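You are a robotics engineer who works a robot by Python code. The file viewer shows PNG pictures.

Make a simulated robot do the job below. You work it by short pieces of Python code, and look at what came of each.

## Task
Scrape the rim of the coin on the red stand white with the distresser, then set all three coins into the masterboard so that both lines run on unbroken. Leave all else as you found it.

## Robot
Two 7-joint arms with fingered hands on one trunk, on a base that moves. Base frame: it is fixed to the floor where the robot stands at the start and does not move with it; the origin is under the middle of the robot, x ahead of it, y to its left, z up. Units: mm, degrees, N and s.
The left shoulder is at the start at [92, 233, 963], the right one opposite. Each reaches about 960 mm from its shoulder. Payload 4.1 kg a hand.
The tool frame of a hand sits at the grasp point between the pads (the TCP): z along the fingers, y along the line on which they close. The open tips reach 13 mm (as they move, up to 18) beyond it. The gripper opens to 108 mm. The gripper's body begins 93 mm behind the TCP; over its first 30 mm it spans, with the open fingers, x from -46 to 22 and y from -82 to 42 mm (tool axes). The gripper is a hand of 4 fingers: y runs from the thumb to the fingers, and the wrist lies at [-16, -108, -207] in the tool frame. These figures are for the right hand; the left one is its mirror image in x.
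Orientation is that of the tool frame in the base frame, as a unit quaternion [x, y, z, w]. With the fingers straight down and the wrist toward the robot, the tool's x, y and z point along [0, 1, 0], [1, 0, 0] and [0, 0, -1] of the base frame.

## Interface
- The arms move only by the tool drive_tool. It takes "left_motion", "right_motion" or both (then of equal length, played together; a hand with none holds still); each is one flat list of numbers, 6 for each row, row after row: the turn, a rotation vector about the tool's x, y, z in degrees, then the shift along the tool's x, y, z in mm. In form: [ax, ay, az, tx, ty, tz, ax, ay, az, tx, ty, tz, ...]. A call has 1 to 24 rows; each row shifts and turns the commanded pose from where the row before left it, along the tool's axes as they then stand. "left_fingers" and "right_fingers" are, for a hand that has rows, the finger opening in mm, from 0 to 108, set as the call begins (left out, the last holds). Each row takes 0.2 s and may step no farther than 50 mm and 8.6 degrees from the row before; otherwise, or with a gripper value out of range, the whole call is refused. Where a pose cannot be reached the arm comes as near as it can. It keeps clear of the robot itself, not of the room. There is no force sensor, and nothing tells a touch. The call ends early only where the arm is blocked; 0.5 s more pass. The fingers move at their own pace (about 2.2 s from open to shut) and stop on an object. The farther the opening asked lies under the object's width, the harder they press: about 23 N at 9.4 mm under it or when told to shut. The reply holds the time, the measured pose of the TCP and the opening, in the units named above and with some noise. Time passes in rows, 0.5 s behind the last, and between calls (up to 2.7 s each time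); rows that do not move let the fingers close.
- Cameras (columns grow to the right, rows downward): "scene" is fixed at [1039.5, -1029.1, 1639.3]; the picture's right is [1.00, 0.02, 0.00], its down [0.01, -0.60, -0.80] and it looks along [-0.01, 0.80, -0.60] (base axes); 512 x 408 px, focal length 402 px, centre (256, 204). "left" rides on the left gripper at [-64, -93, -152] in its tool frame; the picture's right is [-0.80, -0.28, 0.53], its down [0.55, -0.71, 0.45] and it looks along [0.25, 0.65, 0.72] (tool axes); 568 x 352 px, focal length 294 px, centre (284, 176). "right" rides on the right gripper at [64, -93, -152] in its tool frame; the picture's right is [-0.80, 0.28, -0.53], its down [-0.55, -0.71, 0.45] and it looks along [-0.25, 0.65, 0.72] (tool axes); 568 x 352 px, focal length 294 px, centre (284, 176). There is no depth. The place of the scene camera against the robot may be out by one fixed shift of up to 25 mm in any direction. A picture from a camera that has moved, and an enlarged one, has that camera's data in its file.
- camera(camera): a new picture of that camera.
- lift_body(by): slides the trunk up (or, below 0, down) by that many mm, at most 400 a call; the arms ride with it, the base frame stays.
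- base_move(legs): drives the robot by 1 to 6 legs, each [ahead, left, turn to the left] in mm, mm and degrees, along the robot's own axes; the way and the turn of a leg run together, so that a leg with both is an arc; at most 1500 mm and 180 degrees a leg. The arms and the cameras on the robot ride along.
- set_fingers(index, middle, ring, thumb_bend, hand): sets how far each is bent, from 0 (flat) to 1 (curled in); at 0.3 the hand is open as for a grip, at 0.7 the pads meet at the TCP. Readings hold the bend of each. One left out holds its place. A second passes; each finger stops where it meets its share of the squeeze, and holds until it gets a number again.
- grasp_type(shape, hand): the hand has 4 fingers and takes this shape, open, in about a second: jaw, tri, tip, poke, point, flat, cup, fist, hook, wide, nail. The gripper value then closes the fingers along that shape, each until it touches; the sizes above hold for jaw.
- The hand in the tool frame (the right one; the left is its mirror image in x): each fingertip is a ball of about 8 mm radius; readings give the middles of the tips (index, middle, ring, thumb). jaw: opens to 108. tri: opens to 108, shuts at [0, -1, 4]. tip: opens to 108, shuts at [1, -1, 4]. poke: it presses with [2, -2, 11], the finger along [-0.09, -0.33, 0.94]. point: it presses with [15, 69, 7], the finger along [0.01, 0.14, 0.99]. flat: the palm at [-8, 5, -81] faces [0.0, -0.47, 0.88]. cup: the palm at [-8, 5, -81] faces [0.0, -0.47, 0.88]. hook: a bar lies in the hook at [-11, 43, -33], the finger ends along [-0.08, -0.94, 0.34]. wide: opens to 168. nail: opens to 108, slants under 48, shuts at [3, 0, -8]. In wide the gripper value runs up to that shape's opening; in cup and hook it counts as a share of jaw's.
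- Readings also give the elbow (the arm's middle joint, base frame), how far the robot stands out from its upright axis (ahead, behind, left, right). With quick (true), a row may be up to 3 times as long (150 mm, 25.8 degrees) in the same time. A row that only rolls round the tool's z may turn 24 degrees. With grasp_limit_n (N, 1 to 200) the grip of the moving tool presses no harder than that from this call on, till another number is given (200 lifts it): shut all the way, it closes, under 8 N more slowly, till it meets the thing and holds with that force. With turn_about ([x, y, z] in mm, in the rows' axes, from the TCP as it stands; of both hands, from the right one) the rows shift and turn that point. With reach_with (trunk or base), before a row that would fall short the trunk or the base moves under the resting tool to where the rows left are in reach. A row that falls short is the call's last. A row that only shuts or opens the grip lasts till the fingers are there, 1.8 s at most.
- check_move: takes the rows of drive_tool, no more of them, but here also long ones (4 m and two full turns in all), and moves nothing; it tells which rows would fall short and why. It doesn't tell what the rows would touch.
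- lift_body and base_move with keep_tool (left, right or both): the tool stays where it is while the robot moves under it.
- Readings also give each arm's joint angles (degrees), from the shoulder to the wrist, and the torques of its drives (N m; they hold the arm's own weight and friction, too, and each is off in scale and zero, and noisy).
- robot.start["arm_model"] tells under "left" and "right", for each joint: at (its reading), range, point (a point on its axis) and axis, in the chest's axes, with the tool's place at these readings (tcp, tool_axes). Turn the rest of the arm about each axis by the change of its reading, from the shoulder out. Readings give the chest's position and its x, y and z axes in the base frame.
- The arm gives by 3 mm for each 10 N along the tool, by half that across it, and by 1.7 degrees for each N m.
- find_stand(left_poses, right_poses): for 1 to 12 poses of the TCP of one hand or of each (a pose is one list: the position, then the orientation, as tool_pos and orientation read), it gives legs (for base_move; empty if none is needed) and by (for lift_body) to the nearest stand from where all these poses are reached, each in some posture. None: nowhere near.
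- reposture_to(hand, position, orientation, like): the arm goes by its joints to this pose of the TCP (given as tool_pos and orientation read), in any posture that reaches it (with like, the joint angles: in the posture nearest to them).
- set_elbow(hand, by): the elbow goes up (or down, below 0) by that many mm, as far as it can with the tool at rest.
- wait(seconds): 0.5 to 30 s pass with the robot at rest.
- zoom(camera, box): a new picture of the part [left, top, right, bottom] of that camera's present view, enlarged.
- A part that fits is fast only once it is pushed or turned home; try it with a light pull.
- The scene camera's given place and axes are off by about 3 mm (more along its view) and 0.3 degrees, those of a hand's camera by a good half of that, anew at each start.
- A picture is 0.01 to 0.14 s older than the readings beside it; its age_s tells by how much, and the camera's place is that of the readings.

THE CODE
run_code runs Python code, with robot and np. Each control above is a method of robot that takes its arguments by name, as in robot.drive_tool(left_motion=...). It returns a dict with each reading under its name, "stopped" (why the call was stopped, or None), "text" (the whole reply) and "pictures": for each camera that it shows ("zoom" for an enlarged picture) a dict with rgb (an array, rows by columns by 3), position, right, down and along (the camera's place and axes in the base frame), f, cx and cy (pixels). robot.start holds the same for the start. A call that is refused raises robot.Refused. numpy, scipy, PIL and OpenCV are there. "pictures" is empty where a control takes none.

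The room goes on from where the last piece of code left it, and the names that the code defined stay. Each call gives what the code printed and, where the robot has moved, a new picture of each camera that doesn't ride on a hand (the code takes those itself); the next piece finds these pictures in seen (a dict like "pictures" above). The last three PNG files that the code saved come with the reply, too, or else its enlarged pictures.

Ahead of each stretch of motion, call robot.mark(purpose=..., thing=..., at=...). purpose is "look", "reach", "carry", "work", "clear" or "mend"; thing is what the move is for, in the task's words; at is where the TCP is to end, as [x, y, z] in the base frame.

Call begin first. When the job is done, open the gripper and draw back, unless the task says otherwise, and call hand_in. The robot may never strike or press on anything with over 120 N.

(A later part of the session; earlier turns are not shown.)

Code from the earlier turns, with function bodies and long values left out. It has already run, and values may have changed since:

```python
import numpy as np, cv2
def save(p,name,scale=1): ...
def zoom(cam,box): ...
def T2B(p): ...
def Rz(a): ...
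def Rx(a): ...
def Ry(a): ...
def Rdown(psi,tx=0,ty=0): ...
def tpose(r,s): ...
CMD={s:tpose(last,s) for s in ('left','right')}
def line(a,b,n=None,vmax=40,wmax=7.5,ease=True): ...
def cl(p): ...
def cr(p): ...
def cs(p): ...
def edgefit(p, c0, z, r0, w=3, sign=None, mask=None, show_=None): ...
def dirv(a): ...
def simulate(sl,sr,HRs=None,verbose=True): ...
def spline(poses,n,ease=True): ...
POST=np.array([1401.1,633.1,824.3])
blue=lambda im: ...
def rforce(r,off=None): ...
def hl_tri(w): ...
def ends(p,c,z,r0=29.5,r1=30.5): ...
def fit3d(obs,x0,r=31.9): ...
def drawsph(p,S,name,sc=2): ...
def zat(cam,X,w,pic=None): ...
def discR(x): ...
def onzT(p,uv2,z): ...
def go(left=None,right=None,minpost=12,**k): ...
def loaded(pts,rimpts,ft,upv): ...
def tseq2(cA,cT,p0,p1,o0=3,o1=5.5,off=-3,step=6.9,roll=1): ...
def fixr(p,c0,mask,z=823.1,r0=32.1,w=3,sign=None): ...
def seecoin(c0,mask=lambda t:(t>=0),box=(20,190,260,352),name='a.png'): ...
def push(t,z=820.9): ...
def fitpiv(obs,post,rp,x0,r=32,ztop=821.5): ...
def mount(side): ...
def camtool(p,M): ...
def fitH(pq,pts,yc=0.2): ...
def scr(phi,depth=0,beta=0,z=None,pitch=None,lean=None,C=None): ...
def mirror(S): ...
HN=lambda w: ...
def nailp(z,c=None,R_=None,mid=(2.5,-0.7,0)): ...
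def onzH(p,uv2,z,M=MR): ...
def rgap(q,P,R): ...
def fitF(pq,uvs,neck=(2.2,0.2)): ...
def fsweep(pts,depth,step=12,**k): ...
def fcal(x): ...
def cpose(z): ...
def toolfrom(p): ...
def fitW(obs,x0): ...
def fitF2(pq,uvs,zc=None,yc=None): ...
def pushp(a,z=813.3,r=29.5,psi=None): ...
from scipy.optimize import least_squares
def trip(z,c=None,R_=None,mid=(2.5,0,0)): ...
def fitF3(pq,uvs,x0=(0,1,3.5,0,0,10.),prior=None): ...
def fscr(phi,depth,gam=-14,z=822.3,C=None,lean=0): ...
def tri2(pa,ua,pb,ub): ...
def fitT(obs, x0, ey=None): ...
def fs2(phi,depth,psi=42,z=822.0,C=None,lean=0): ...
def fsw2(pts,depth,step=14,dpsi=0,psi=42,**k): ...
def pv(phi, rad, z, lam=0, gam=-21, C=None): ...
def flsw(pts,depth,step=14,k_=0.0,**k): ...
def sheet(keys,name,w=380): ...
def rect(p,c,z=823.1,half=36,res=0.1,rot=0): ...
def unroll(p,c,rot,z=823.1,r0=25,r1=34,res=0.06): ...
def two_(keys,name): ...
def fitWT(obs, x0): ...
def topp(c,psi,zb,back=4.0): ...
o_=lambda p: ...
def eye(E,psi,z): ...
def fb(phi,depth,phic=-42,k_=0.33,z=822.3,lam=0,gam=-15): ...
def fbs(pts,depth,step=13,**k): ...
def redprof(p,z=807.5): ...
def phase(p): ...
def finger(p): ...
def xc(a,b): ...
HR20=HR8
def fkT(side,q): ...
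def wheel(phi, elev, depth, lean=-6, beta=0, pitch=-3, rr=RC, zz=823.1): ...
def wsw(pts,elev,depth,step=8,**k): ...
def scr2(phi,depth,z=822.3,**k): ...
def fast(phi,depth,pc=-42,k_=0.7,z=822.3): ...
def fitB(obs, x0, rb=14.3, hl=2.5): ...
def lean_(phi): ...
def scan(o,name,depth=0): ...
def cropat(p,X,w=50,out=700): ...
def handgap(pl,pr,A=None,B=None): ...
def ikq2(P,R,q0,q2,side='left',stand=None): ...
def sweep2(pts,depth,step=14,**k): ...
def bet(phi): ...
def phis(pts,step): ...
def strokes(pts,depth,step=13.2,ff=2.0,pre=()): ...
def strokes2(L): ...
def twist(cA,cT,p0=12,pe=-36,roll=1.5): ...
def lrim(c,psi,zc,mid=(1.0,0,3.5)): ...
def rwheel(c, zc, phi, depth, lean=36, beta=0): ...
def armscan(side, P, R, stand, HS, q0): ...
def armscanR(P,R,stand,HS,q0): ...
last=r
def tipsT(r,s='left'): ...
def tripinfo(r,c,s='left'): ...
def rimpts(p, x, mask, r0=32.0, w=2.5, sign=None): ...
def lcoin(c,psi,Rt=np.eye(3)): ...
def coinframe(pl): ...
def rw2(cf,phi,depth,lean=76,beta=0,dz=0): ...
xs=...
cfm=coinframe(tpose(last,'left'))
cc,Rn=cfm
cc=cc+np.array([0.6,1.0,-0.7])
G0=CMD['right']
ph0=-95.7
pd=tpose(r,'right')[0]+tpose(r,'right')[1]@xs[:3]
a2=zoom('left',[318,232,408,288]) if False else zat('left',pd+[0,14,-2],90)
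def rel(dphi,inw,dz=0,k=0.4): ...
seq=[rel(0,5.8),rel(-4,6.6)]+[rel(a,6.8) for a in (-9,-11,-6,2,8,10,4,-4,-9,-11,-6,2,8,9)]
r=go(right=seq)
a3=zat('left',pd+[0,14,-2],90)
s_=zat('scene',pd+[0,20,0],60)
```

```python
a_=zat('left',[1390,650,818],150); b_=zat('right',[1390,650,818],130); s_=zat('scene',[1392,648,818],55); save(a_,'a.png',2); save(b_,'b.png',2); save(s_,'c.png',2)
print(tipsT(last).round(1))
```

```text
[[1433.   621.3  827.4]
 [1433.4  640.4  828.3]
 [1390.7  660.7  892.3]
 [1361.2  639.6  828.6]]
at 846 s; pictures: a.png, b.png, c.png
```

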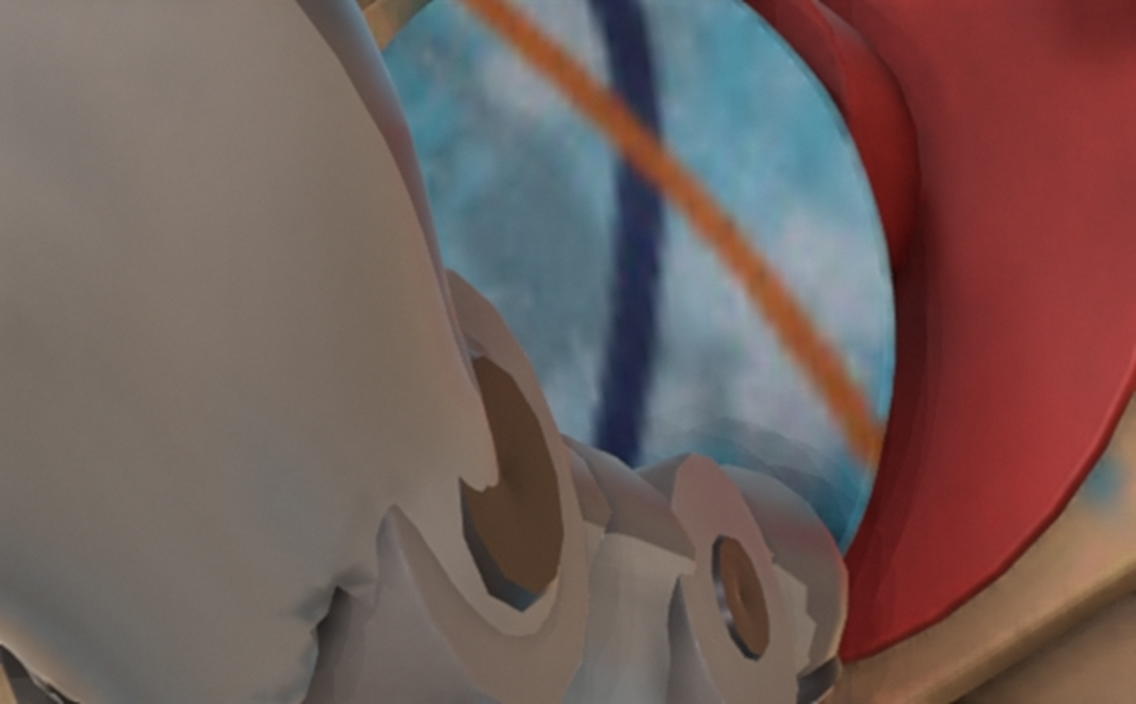

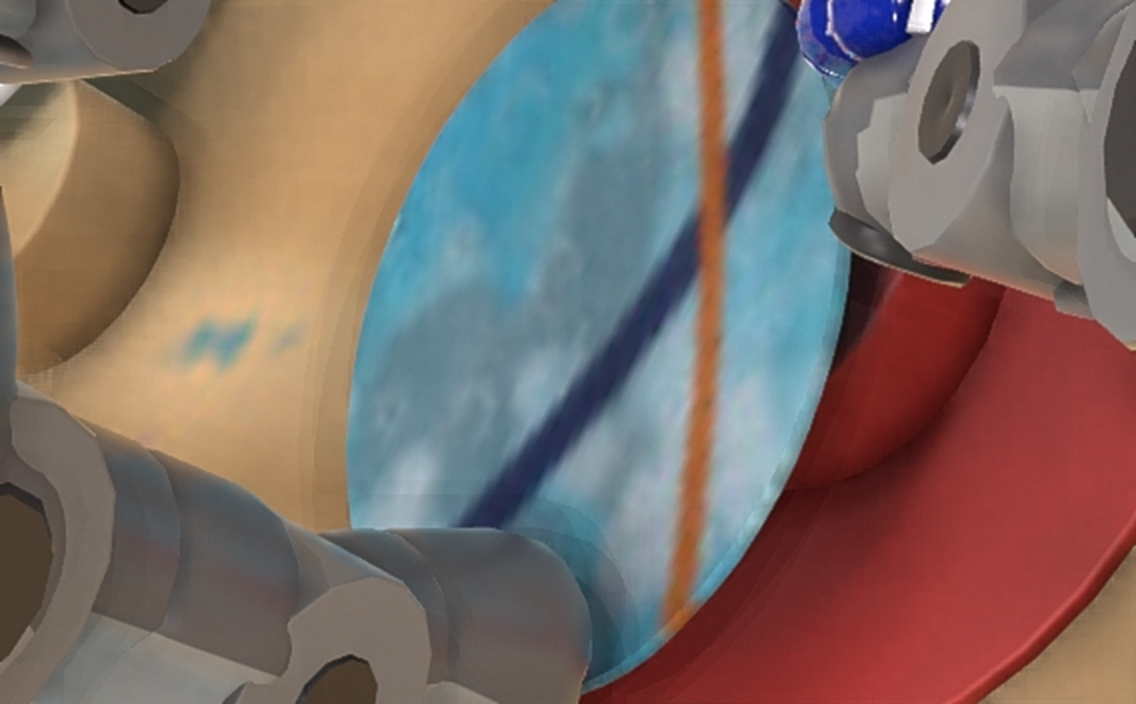

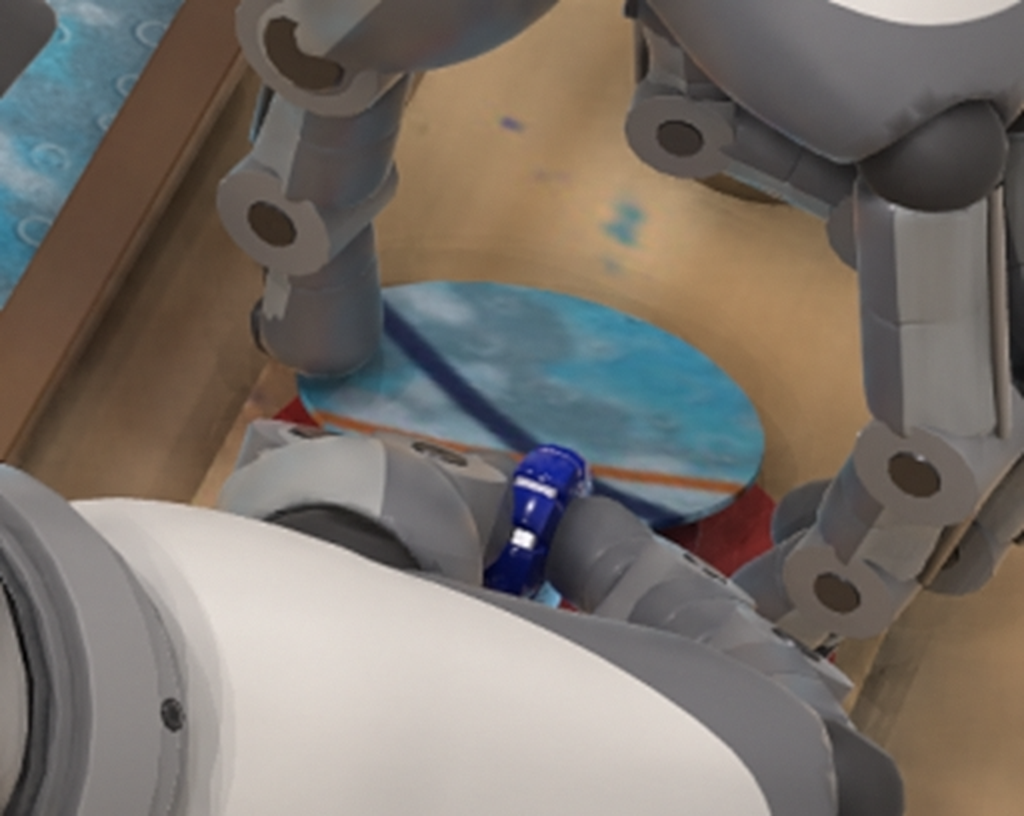

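```python
ptsS=[(297,385),(305,410),(400,284),(470,281),(560,292),(650,323),(720,365),(757,410),(763,445),(745,490),(700,522)]
ptsR=[(545,3),(480,80),(420,170),(378,270),(352,380),(347,460),(350,520),(610,684),(700,612),(770,505),(815,395),(842,280)]
ptsL=[(385,48),(420,12),(760,15),(815,80),(858,170),(886,280),(888,370),(872,470),(845,545)]
xL,RL_=fit3d([(cs(s_),ptsS),(cl(a_),ptsL),(cr(b_),ptsR)],[1387,647,821,-10,-10],r=32.05)
n=RL_[:,2]; print('centre from post',np.linalg.norm(xL[:2]-POST[:2]).round(1),np.degrees(np.arctan2(xL[1]-POST[1],xL[0]-POST[0])).round(),'downhill',np.degrees(np.arctan2(n[1],n[0])).round(), 'thumb above face',((tipsT(last)[3]-xL[:3])@n).round(1))
```

```text
centre [1392.24  648.94  820.25] normal [-0.16  0.14  0.98] tilt 12.3 res 1.13 low [1368.42  669.28  813.44] high [1416.05  628.6   827.05]
centre from post 18.2 119.0 downhill 139.0 thumb above face 11.9
at 846 s; pictures: none, as the robot has not moved
```

```python
P1,R1=CMD['left']
sl=[(P1+np.array([0.3*k,-0.2*k,z_]),R1) for k,z_ in enumerate((1,2.5,4.5,7,10,13,16))]
P2,R2=CMD['right']; sr=line(CMD['right'],(P2+np.array([-6,-26,6.]),R2),n=5)
robot.mark(purpose='mend',thing='coin on the red stand',at=list(T2B(sl[-1][0])))
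r=go(left=sl,right=sr,mingap=42)
a_=zat('left',[1392,645,822],150); b_=zat('right',[1392,645,822],130); s_=zat('scene',[1395,642,820],55); save(b_,'b.png',2); save(s_,'c.png',2)
```

```text
least gap hands 22.0 right to wall/poster 159.0 8.0 right elbow z 942.0
Traceback (most recent call last):
  File "code554", line 5, in <module>
    r=go(left=sl,right=sr,mingap=42)
  File "code261", line 11, in go
    assert o[:,4].min()>=minpost and o[:,3].min()>=15 and o[:,9].min()>=900,'right arm too near'
           ^^^^^^^^^^^^^^^^^^^^^^^^^^^^^^^^^^^^^^^^^^^^^^^^^^^^^^^^^^^^^^^^
AssertionError: right arm too near
at 846 s; pictures: none, as the robot has not moved
```

```python
sr=line(CMD['right'],(P2+np.array([-20,-20,6.]),R2),n=5)
r=go(left=sl,right=sr,mingap=42)
a_=zat('left',[1392,645,822],150); b_=zat('right',[1392,645,822],130); s_=zat('scene',[1395,642,820],55); save(b_,'b.png',2); save(s_,'c.png',2)
```

```text
least gap hands 22.0 right to wall/poster 161.0 20.0 right elbow z 941.0
left elbow at end [985 778 970] least gap to wall/handle 81 43 ik err 0
{'time': 847.4, 'stopped': None}
left T [1399.56  630.27  848.2 ] psi -3.8 z [   0.1    0.2 -100. ] w 55.9 q [ 39.  25. -48. 103.  27. -74.  33.] elbow [980. 779. 970.]
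right T [1390.44  566.73  858.7 ] psi 0.2 z [ -5.8  88.4 -46.4] w 3.0 q [ 24.  36. -61. 109. -18. -46. 144.] elbow [1251.   37.  939.]
left err [ 1.72 -2.12 -1.02] [ 0.1  -0.06  0.2 ]
right err [0.66 2.45 0.25] [-0.29 -0.28 -0.17]
at 848 s; pictures: scene, b.png, c.png
```

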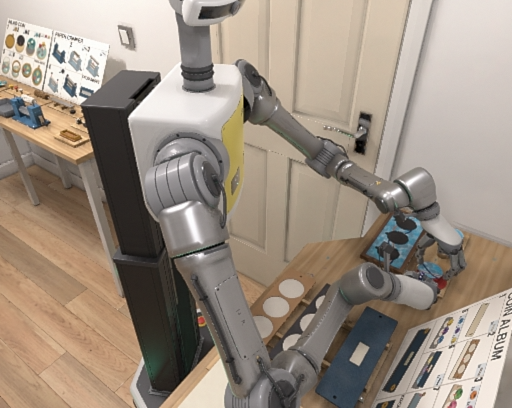

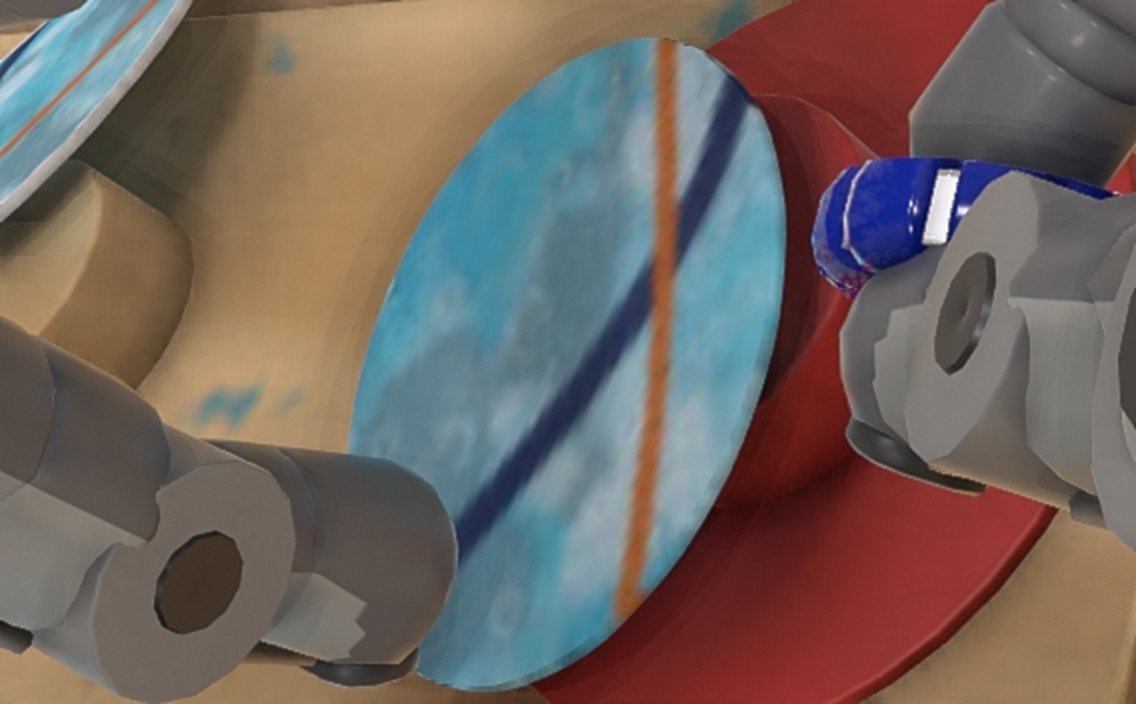

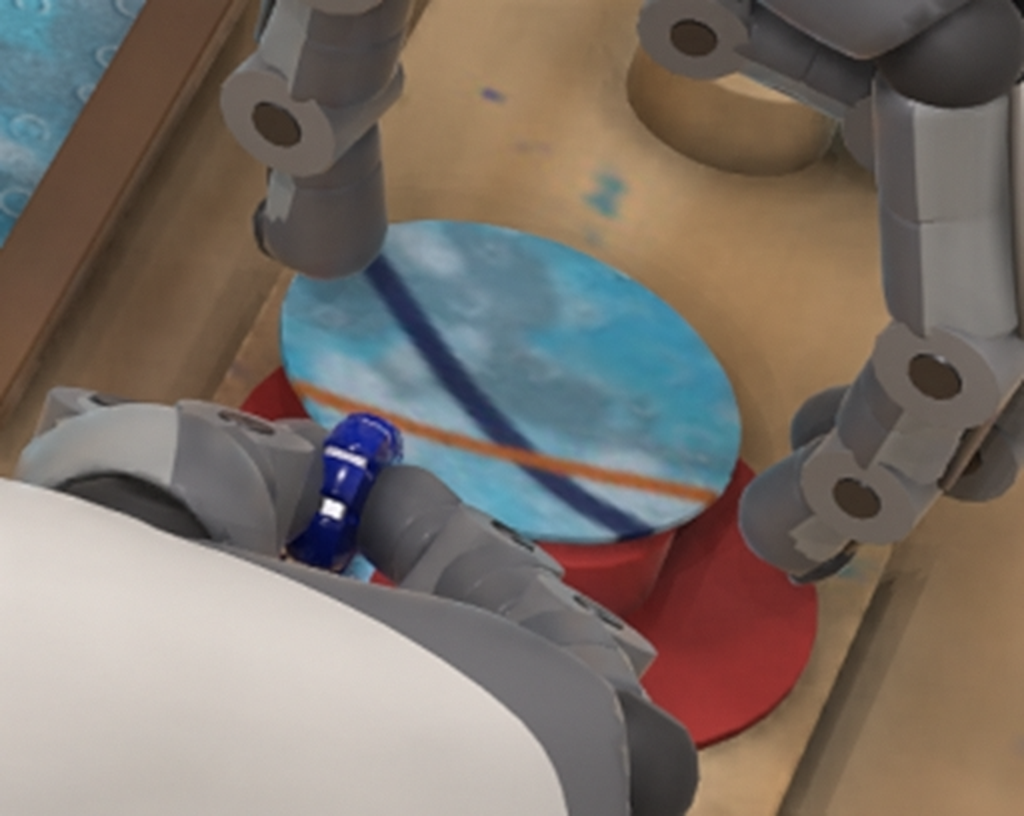

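```python
cg=np.array([1391.,646.])
for nm,p_,f_,m_ in (('L',a_,cl,lambda t:(t>215)|(t<20)),('R',b_,cr,lambda t:(t>190)|(t<110)),('S',s_,cs,lambda t:(t>290)|(t<140)|((t>170)&(t<215)))):
    c,res_,n=fixr(f_(p_),cg,m_,w=5); c,res_,n=fixr(f_(p_),c,m_,w=2); print(nm,c,res_,n,edgefit(f_(p_),c,823.1,32,w=2,sign=blue,mask=m_)[0],ends(f_(p_),c,823.1))
print(POST)
```

```text
L [1392.93  650.13] 0.51 19 [1392.33  654.98   31.47] {'orange': [(226.6, 6.0), (346.7, 6.0)], 'blue': [(321.0, 10.0)]}
R [1399.18  641.78] 0.56 37 [1399.25  641.79   32.07] {'orange': [(11.6, 7.0), (207.9, 4.0)], 'blue': [(271.1, 7.0), (284.0, 19.5)]}
S [1391.96  646.03] 0.1 81 [1392.    646.07   32.01] {'orange': [(220.3, 5.0), (346.2, 5.5)], 'blue': [(238.2, 7.5), (247.6, 10.5), (319.5, 10.0)]}
[1401.1  633.1  822.5]
at 848 s; pictures: none, as the robot has not moved
```

```python
a_=zat('left',[1392,645,822],150); b_=zat('right',[1392,645,822],130); s_=zat('scene',[1395,642,820],55); save(a_,'a.png',2)
cg=np.array([1392.,646.])
for nm,p_,f_,m_ in (('L',a_,cl,lambda t:(t>215)|(t<20)),('R',b_,cr,lambda t:(t>190)|(t<110)),('S',s_,cs,lambda t:(t>290)|(t<140)|((t>170)&(t<215)))):
    c,res_,n=fixr(f_(p_),cg,m_,w=3); c,res_,n=fixr(f_(p_),c,m_,w=2); print(nm,c,res_,n,edgefit(f_(p_),c,823.1,32,w=2,sign=blue,mask=m_)[0],ends(f_(p_),c,823.1))
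x1=np.array([1392,646,823.1,0.1,0.1])
obs=[(cs(s_),rimpts(cs(s_),x1,lambda t:(t>290)|(t<140)|((t>170)&(t<215)),w=3)),(cl(a_),rimpts(cl(a_),x1,lambda t:(t>215)|(t<20),w=4)),(cr(b_),rimpts(cr(b_),x1,lambda t:(t>190)|(t<110),w=5))]
x2,_=fit3d(obs,x1,r=32.05)
```

```text
L [1394.02  651.79] 0.51 19 [1393.39  653.54   33.75] {'orange': [(189.9, 3.5), (228.1, 5.0), (346.5, 5.5)], 'blue': [(320.9, 10.5)]}
R [1391.83  645.05] 1.0 22 [1391.82  644.97   32.13] {'orange': [(11.6, 2.5)], 'blue': [(286.6, 2.5), (292.8, 6.0), (359.2, 7.0)]}
S [1391.49  644.43] 0.96 22 [1391.66  644.47   31.98] {'orange': [(18.3, 9.5), (177.1, 11.0), (208.0, 4.5)], 'blue': [(238.2, 7.5), (250.6, 5.0)]}
centre [1392.31  646.62  823.24] normal [0.05 0.04 1.  ] tilt 3.9 res 5.28 low [1417.51  666.3   821.09] high [1367.11  626.93  825.4 ]
at 850 s; pictures: a.png
```

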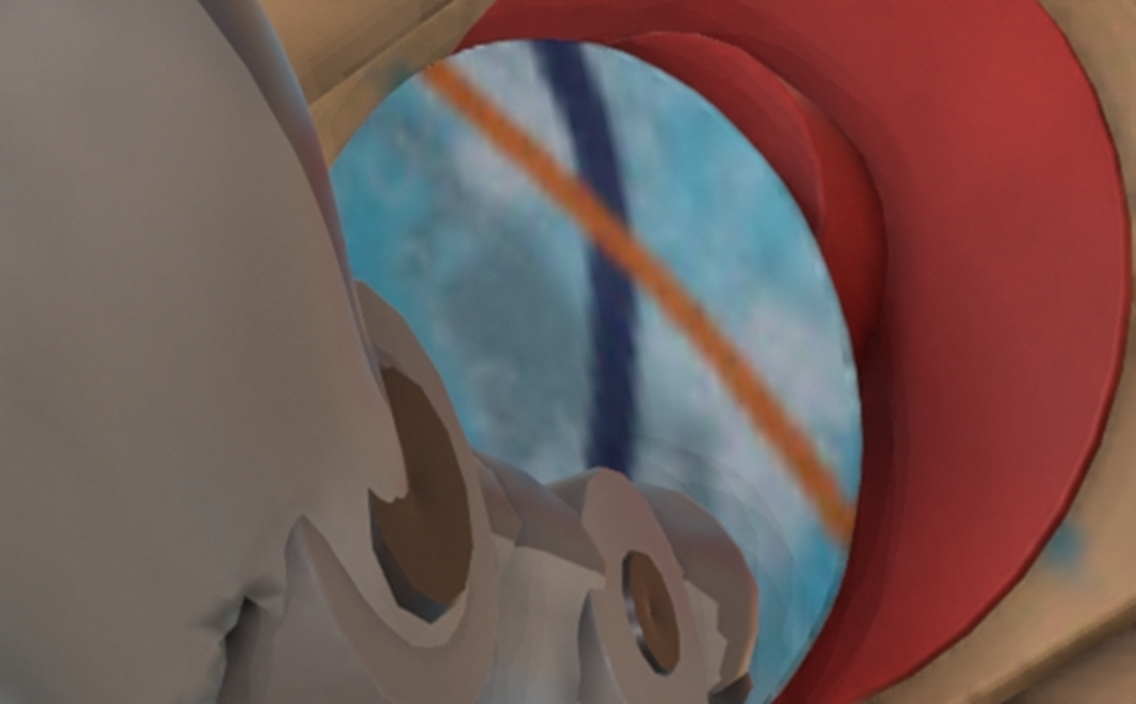

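```python
a_=zat('left',[1392,645,820],150); b_=zat('right',[1392,645,820],130); s_=zat('scene',[1395,642,820],55); save(a_,'a.png',2); save(b_,'b.png',2); save(s_,'c.png',2)
```

```text
at 851 s; pictures: a.png, b.png, c.png
```

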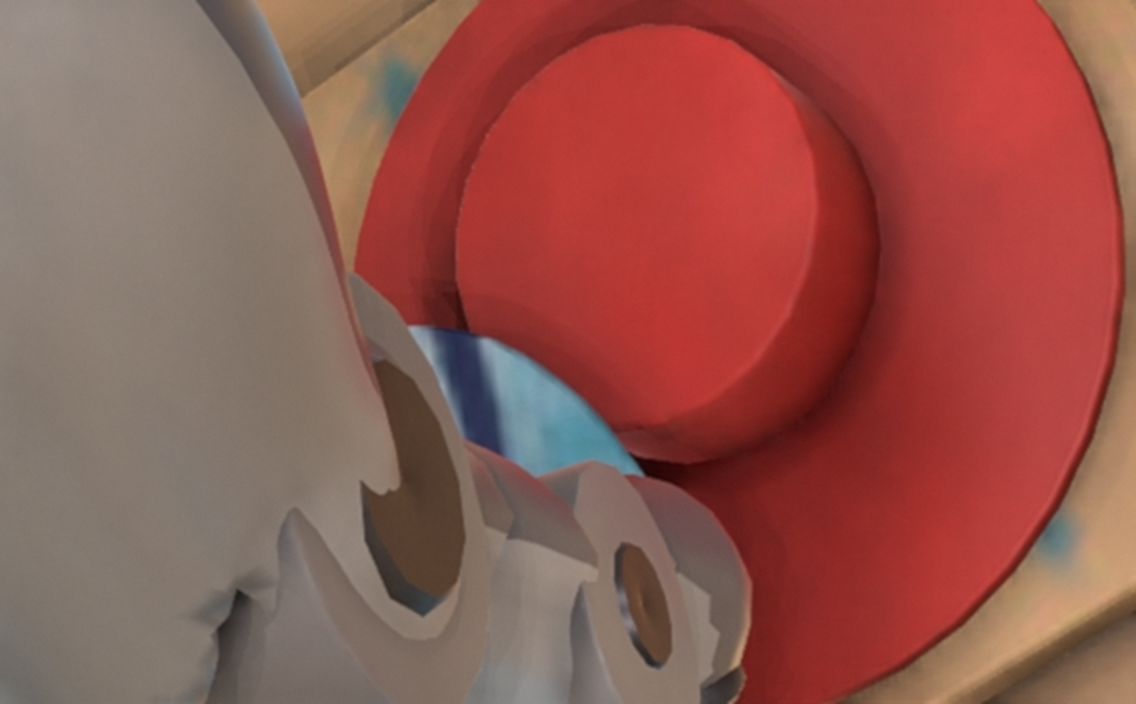

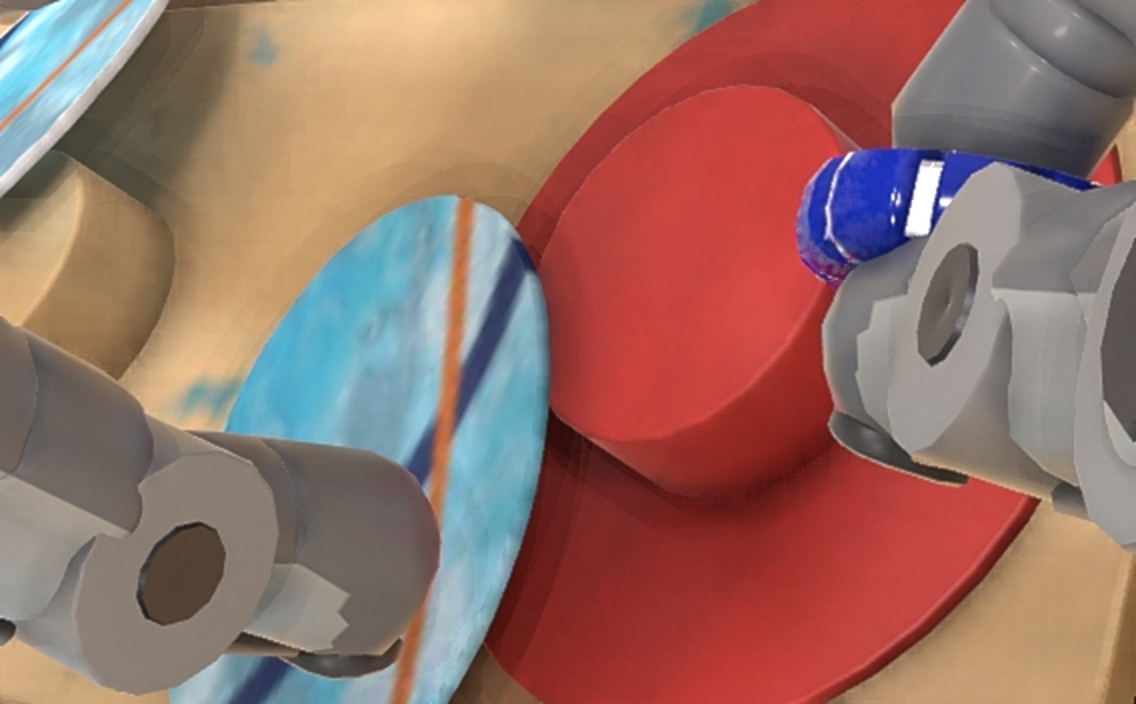

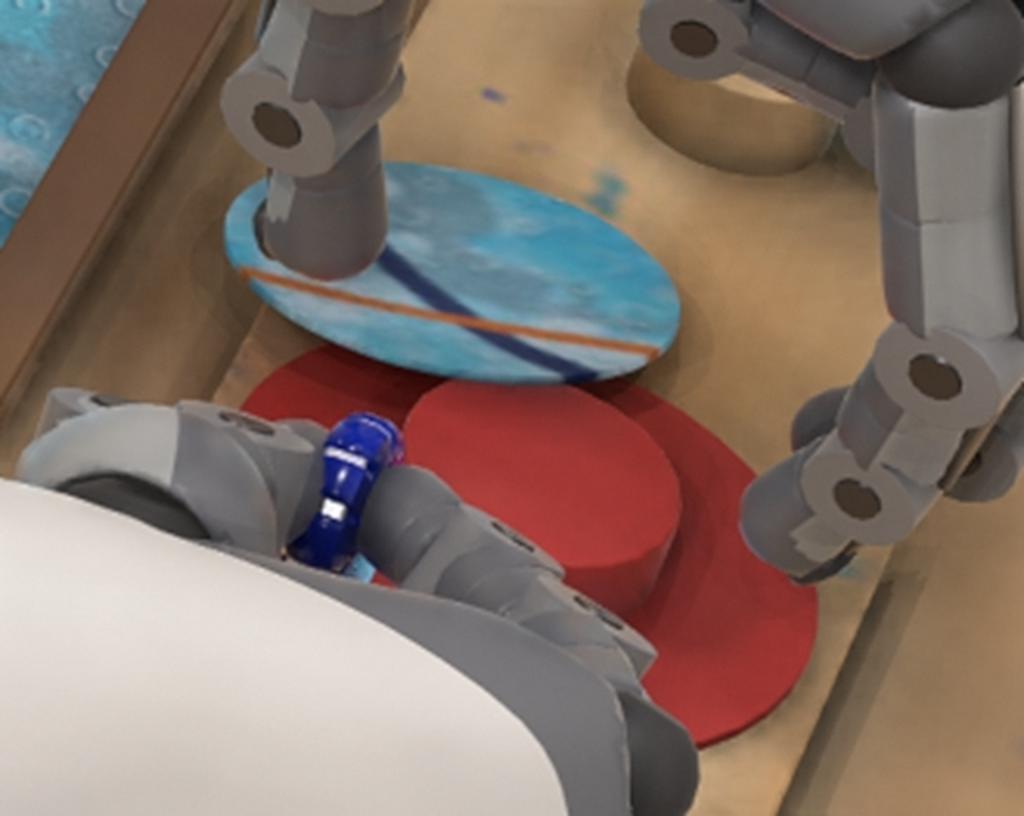

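```python
b_=zat('right',[1375,675,815],150); s_=zat('scene',[1378,670,815],55); save(b_,'b.png',2); save(s_,'c.png',2)
x1=np.array([1378,674,815,-13,-7.])
for it in range(3):
    obs=[(cs(s_),rimpts(cs(s_),x1,lambda t:(t>175)|(t<120),w=5-it)),(cr(b_),rimpts(cr(b_),x1,lambda t:(t>130)|(t<50),w=5-it))]
    x1,RL_=fit3d(obs,x1,r=32.05)
```

```text
centre [1377.9   671.73  815.84] normal [-0.14  0.21  0.97] tilt 14.6 res 3.62 low [1360.56  697.45  807.78] high [1395.25  646.01  823.89]
centre [1377.89  671.65  815.93] normal [-0.14  0.21  0.97] tilt 14.6 res 3.57 low [1360.43  697.28  807.85] high [1395.34  646.01  824.01]
centre [1377.93  671.82  815.74] normal [-0.14  0.21  0.97] tilt 14.6 res 2.64 low [1360.47  697.46  807.68] high [1395.39  646.18  823.8 ]
at 851 s; pictures: b.png, c.png
```

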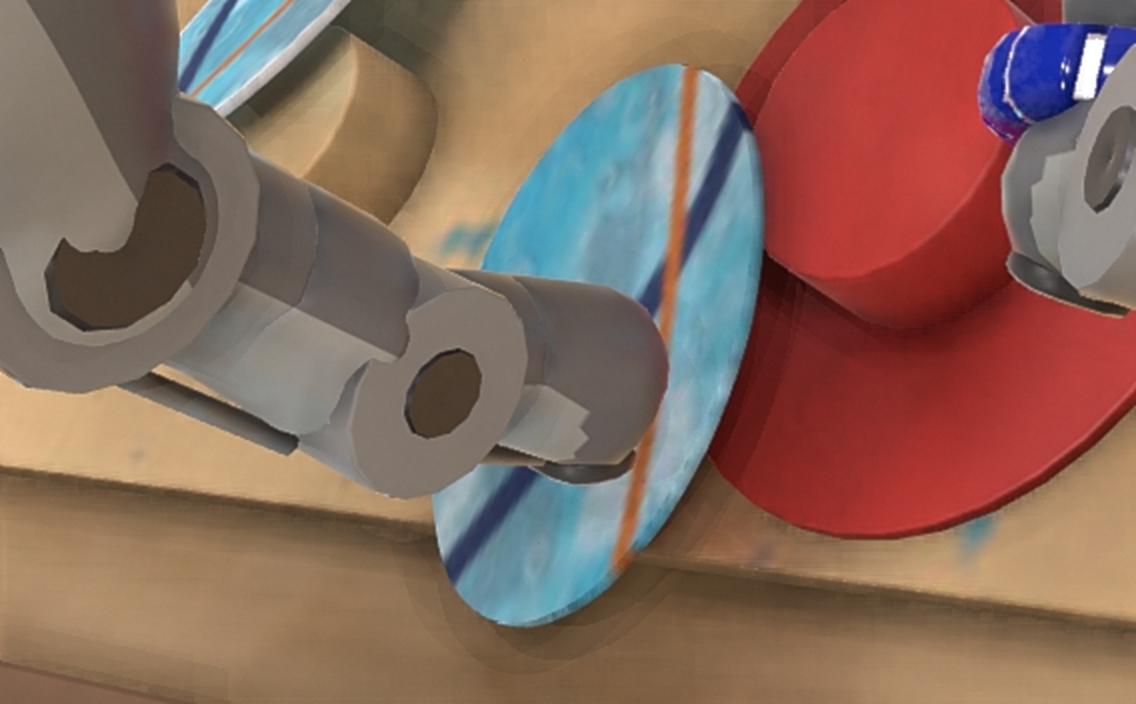

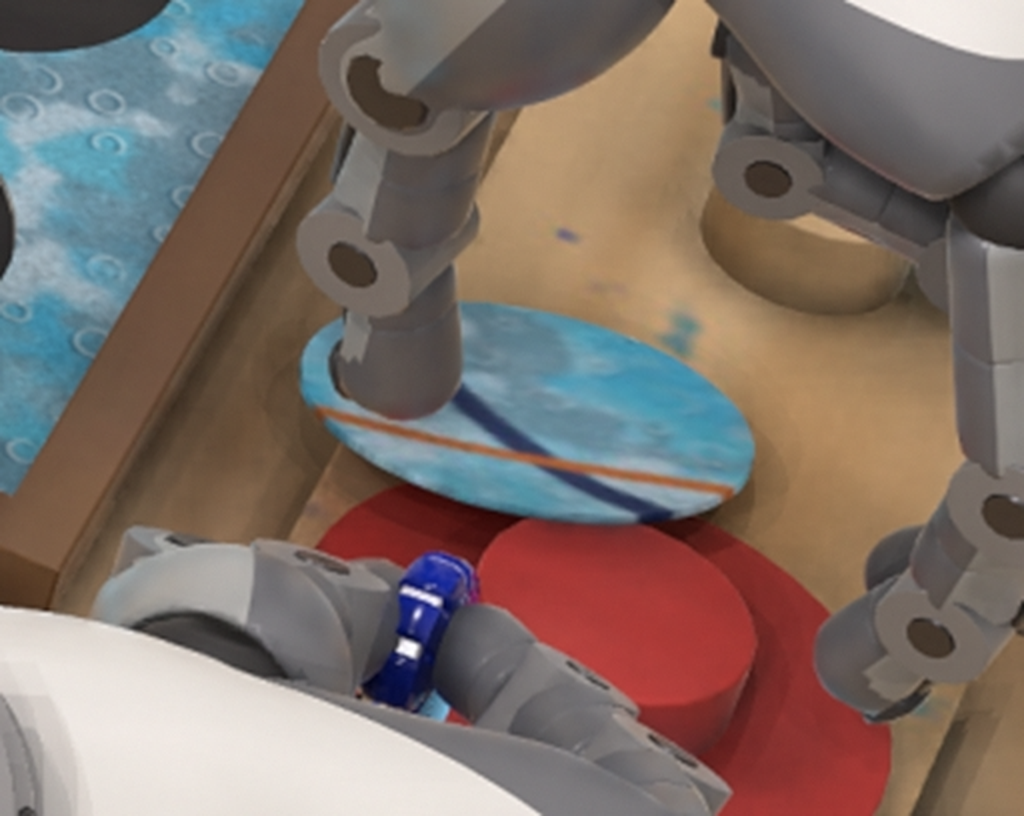

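```python
for uv,z_ in (((325,30),813.5),((57,572),813.5),((190,290),813.5)): print('frame',onzT(cs(s_),uv,z_).round(1))
print('plate',onzT(cs(s_),(312,490),806).round(1),onzT(cr(b_),(100,480),806).round(1),onzT(cr(b_),(900,580),806).round(1),'frame R',onzT(cr(b_),(100,680),813.5).round(1))
cL=x1[:3].copy(); nL=RL_[:,2].copy()
def tgrip(c,psi,zt,zi,zm,side='left',e=39.0):
    # hand pose from the heights wanted for the thumb, index and middle tips
    m=1 if side=='left' else -1
    H=np.array([[-9.3*m,e,4.2],[9.9*m,e,4.1],[3.6*m,-e,3.0]])
    def f(x):
        R_=Rdown(psi)@Rx(x[1])@Ry(x[2]); P_=np.r_[c[:2],x[0]]-R_@np.array([0.6*m,0.3,3.6]); return (P_+H@R_.T)[:,2]-[zi,zm,zt]
    x=least_squares(f,[zt,0,0]).x; R_=Rdown(psi)@Rx(x[1])@Ry(x[2]); print('pitch, roll',x[1:].round(1))
    return np.r_[c[:2],x[0]]-R_@np.array([0.6*m,0.3,3.6]),R_
G=tgrip(cL,38,813.0,815.2,814.3); HV=(G[0]+np.array([0,0,24.]),G[1]); print(G[0])
SL=hl_tri(74); sl=spline([CMD['left'],(CMD['left'][0]+np.array([-8,14,2.]),Rdown(12)),HV],8)
o=simulate(sl+[G],[CMD['right']],HR20); 
```

```text
frame [1326.1  739.7  813.5]
frame [1331.6  600.7  813.5]
frame [1328.   669.7  813.5]
plate [1356.  647.  806.] [1356.9  766.2  806. ] [1357.6  624.1  806. ] frame R [1333.1  734.8  813.5]
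pitch, roll [-2. -3.]
[1377.85  671.23  817.54]
hands, Lwall, Lposter, Rwall, Rposter, eL, eR, Lelbow v,z, Relbow z, q6L, q6R
[[ 53  85 177 178  20   0   0 774 966 942 -75 -45]
 [ 59  91 186 178  20   0   0 768 960 942 -78 -45]
 [ 62  98 195 178  20   0   0 761 954 942 -81 -45]
 [ 63 106 197 178  20   0   0 753 947 942 -84 -45]
 [ 64 114 192 178  20   0   0 745 940 942 -86 -45]
 [ 64 122 187 178  20   0   0 737 934 942 -88 -45]
 [ 64 129 183 178  20   0   0 730 930 942 -89 -45]
 [ 64 134 180 178  20   0   0 725 926 942 -90 -45]
 [ 60 137 172 178  20   0   0 722 921 942 -87 -45]]
at 851 s; pictures: none, as the robot has not moved
```

```python
EL=np.array([1.0,-1.3,-1.0]); HV2=(G[0]+np.array([0,0,17.])-EL,G[1])
sl=spline([CMD['left'],(CMD['left'][0]+np.array([-8,14,2.]),Rdown(12)),(HV[0]-EL,HV[1]),HV2],9)
robot.mark(purpose='mend',thing='coin on the red stand',at=list(T2B(G[0])))
r=go(left=sl,lf=72,grasp_limit_n=1.5,mingap=40); T_=tripinfo(r,cL)
print('above coin plane',((T_-cL)@nL).round(1))
s_=zat('scene',[1378,670,820],55); a_=zat('left',[1380,672,818],190); save(a_,'a.png',2); drawsph(cs(s_),np.c_[T_,[8]*3],'c.png')
x2=x1.copy()
for it in range(2):
    obs=[(cs(s_),rimpts(cs(s_),x2,lambda t:((t>235)&(t<360))|((t>70)&(t<170)),w=3)),(cl(a_),rimpts(cl(a_),x2,lambda t:(t>240)|(t<70),w=3))]
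    x2,RL2=fit3d(obs,x2,r=32.05)
```

```text
left elbow at end [967 725 925] least gap to wall/handle 85 48 ik err 0
{'time': 853.1, 'stopped': None}
left T [1376.29  671.54  835.9 ] psi 38.0 z [  6.3  -2.4 -99.8] w 73.6 q [ 31.  17. -44. 102.   0. -90.  65.] elbow [966. 725. 925.]
right T [1390.53  566.79  858.6 ] psi 0.2 z [ -5.8  88.4 -46.4] w 2.7 q [ 24.  36. -61. 109. -18. -46. 144.] elbow [1252.   41.  947.]
left err [-0.56 -0.99  0.36] [-0.25 -0.2  -0.05]
[[-10.1, 42.9, 4.8], [9.7, 44.2, 5.0], [26.9, -7.8, -60.3], [4.7, -44.1, 2.8]] 73.6
z [833.2 831.9 831.3] radii [42.6 44.1 45.7]
circle [1375.1  673.8   44.5] off [-2.8  1.9]
above coin plane [15.2 18.9 15.7]
centre [1376.49  673.03  814.67] normal [-0.1   0.22  0.97] tilt 14.0 res 1.08 low [1363.11  701.09  806.9 ] high [1389.88  644.96  822.43]
centre [1376.37  673.01  814.61] normal [-0.11  0.22  0.97] tilt 14.0 res 1.9 low [1362.74  700.96  806.85] high [1390.    645.06  822.37]
at 853 s; pictures: scene, a.png, c.png
```

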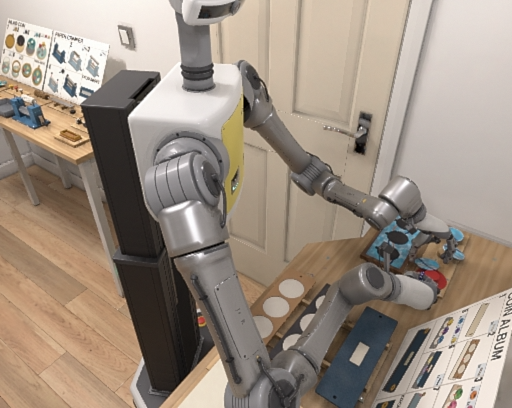

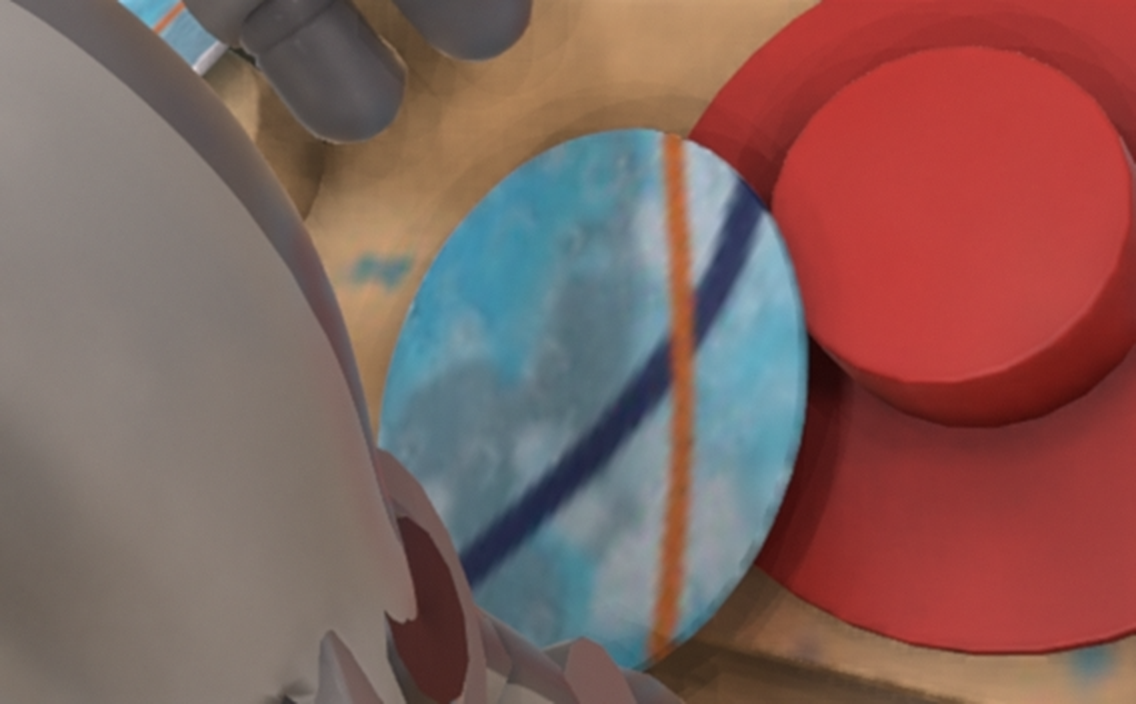

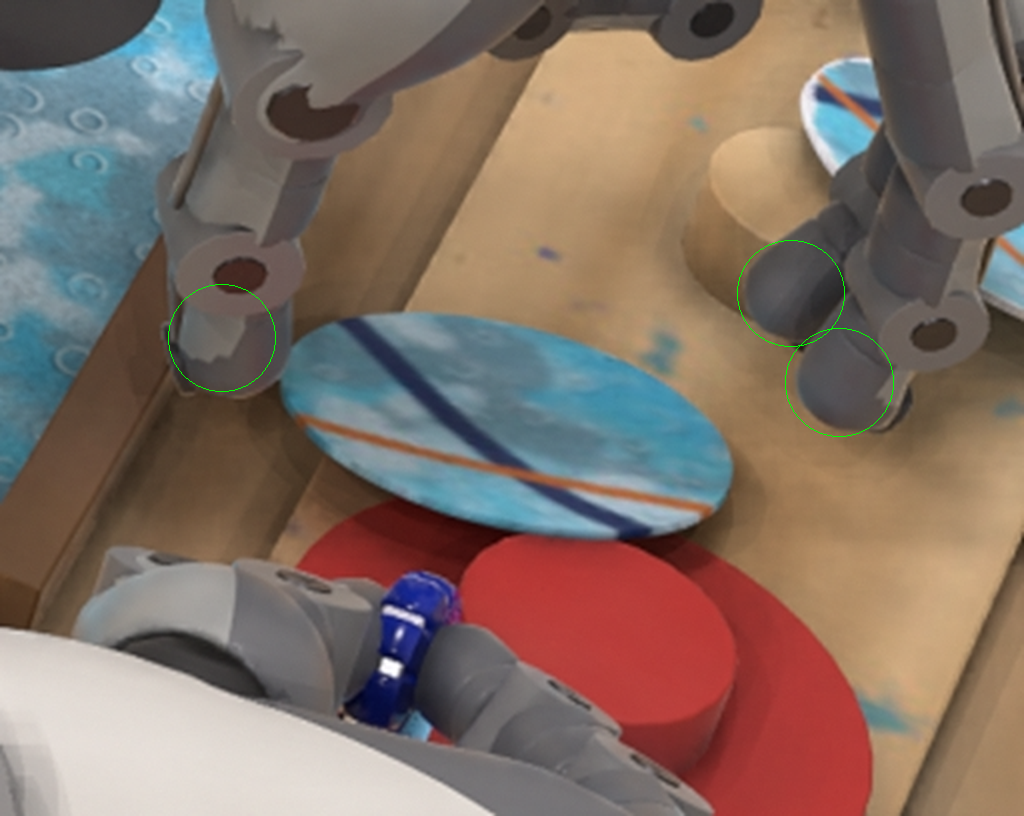

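```python
cL=np.array([1377.2,672.3,815.2])
P1,R1=CMD['left']; g=(P1+np.array([1.6,-0.6,-17.8]),R1)
r=go(left=line(CMD['left'],g,n=5)); T_=tripinfo(r,cL); print('above coin mid-plane',((T_-cL)@nL+0.8).round(1),np.round(r['left_joint torques'],1))
s_=zat('scene',[1378,670,818],55); a_=zat('left',[1383,675,816],190); save(a_,'a.png',2); drawsph(cs(s_),np.c_[T_,[8]*3],'c.png')
```

```text
left elbow at end [963 722 921] least gap to wall/handle 135 111 ik err 0
{'time': 854.6, 'stopped': None}
left T [1378.34  669.44  818.3 ] psi 38.2 z [  6.2  -2.  -99.8] w 73.6 q [ 30.  17. -45. 100.  -1. -87.  66.] elbow [964. 722. 920.]
right T [1390.56  566.56  858.7 ] psi 0.2 z [ -5.8  88.4 -46.4] w 2.7 q [ 24.  36. -61. 109. -18. -46. 144.] elbow [1252.   41.  947.]
left err [-0.11 -2.49  0.56] [-0.01 -0.12  0.2 ]
[[-10.1, 42.9, 4.8], [9.7, 44.2, 5.0], [26.9, -7.8, -60.3], [4.7, -44.1, 2.8]] 73.6
z [815.6 814.4 813.6] radii [44.2 44.  44.9]
circle [1377.2  671.7   44.5] off [-0.  -0.6]
above coin mid-plane [-1.4  2.4 -1.1] [ 8.6  2.   6.6  6.4 -0.9  0.2 -0. ]
at 855 s; pictures: scene, a.png, c.png
```

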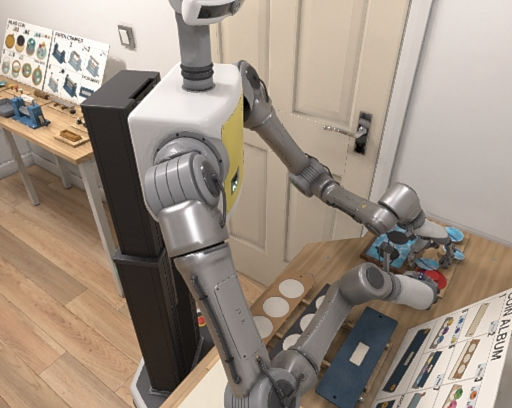

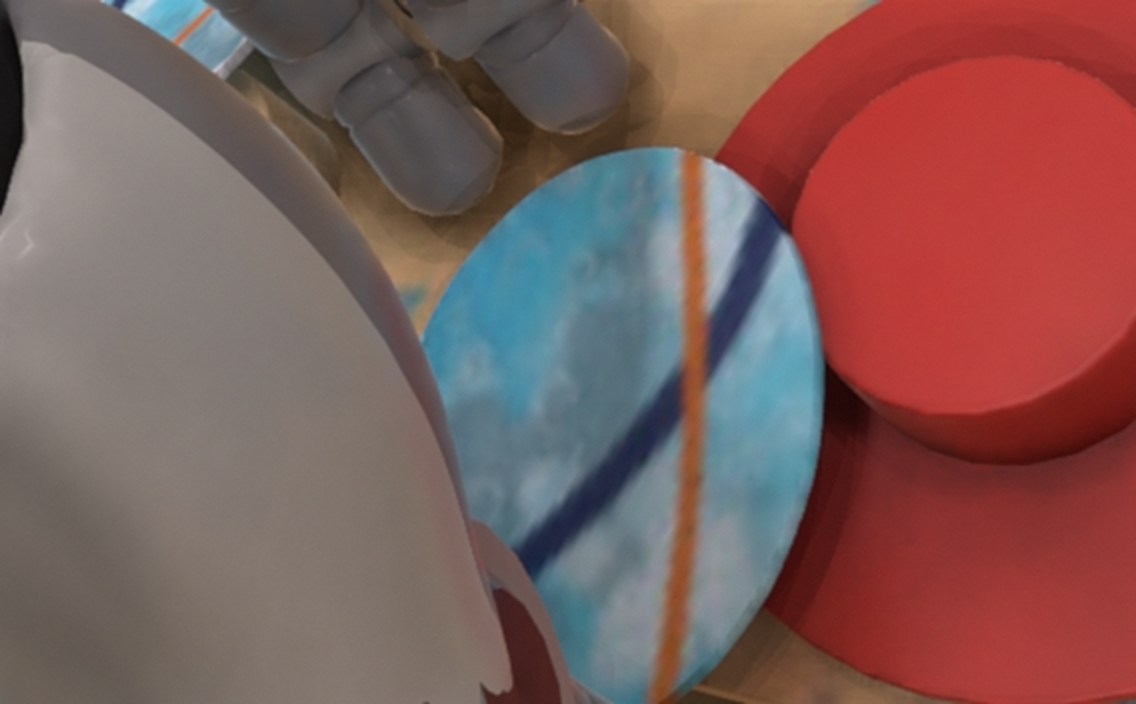

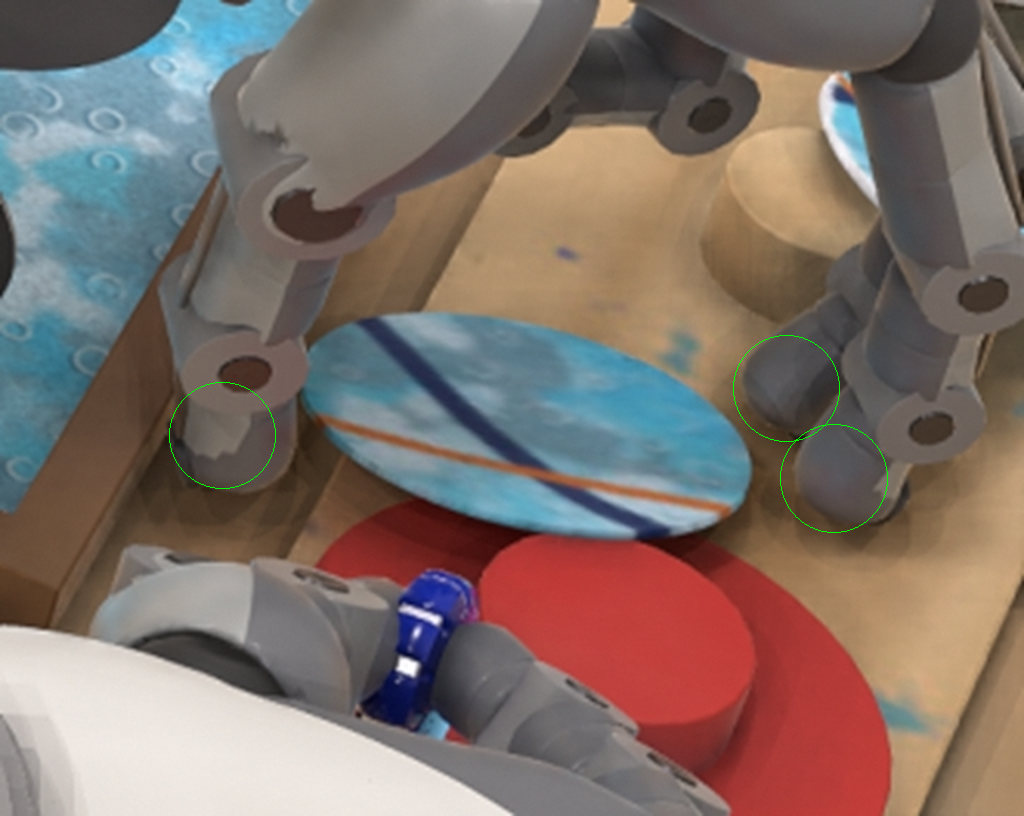

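```python
P1,R1=CMD['left']; g=(P1+np.array([-1.3,0.2,-1.2]),R1)
r=go(left=[g,g]); 
r=go(left=[g]*4,lf=56,grasp_limit_n=1.5); T_=tripinfo(r,cL)
s_=zat('scene',[1378,670,818],55); a_=zat('left',[1383,675,816],190); save(a_,'a.png',2); save(s_,'c.png',2)
```

```text
left elbow at end [962 721 920] least gap to wall/handle 138 116 ik err 0
{'time': 855.5, 'stopped': None}
left T [1377.74  670.84  818.  ] psi 38.2 z [  6.4  -2.  -99.8] w 71.2 q [ 30.  17. -45. 100.  -1. -87.  66.] elbow [961. 721. 917.]
right T [1390.5   566.65  858.7 ] psi 0.2 z [ -5.8  88.4 -46.4] w 2.7 q [ 24.  36. -61. 109. -18. -46. 144.] elbow [1252.   41.  947.]
left err [ 0.59 -1.29  1.46] [-0.03 -0.23  0.2 ]
left elbow at end [962 721 920] least gap to wall/handle 138 116 ik err 0
{'time': 857.2, 'stopped': None}
left T [1377.18  670.95  817.8 ] psi 38.2 z [  6.4  -2.  -99.8] w 59.8 q [ 30.  17. -45. 100.  -1. -87.  66.] elbow [961. 721. 917.]
right T [1390.56  566.56  858.7 ] psi 0.3 z [ -5.9  88.3 -46.6] w 2.7 q [ 24.  36. -61. 109. -18. -46. 144.] elbow [1252.   41.  947.]
left err [ 0.03 -1.18  1.26] [-0.03 -0.23  0.2 ]
[[-8.5, 36.6, 4.3], [8.7, 38.9, 4.1], [27.3, -6.9, -62.6], [3.4, -36.3, 3.3]] 59.8
z [815.4 814.7 812.9] radii [37.2 38.9 37.1]
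circle [1375.4  675.7   37.7] off [-1.8  3.4]
at 857 s; pictures: scene, a.png, c.png
```

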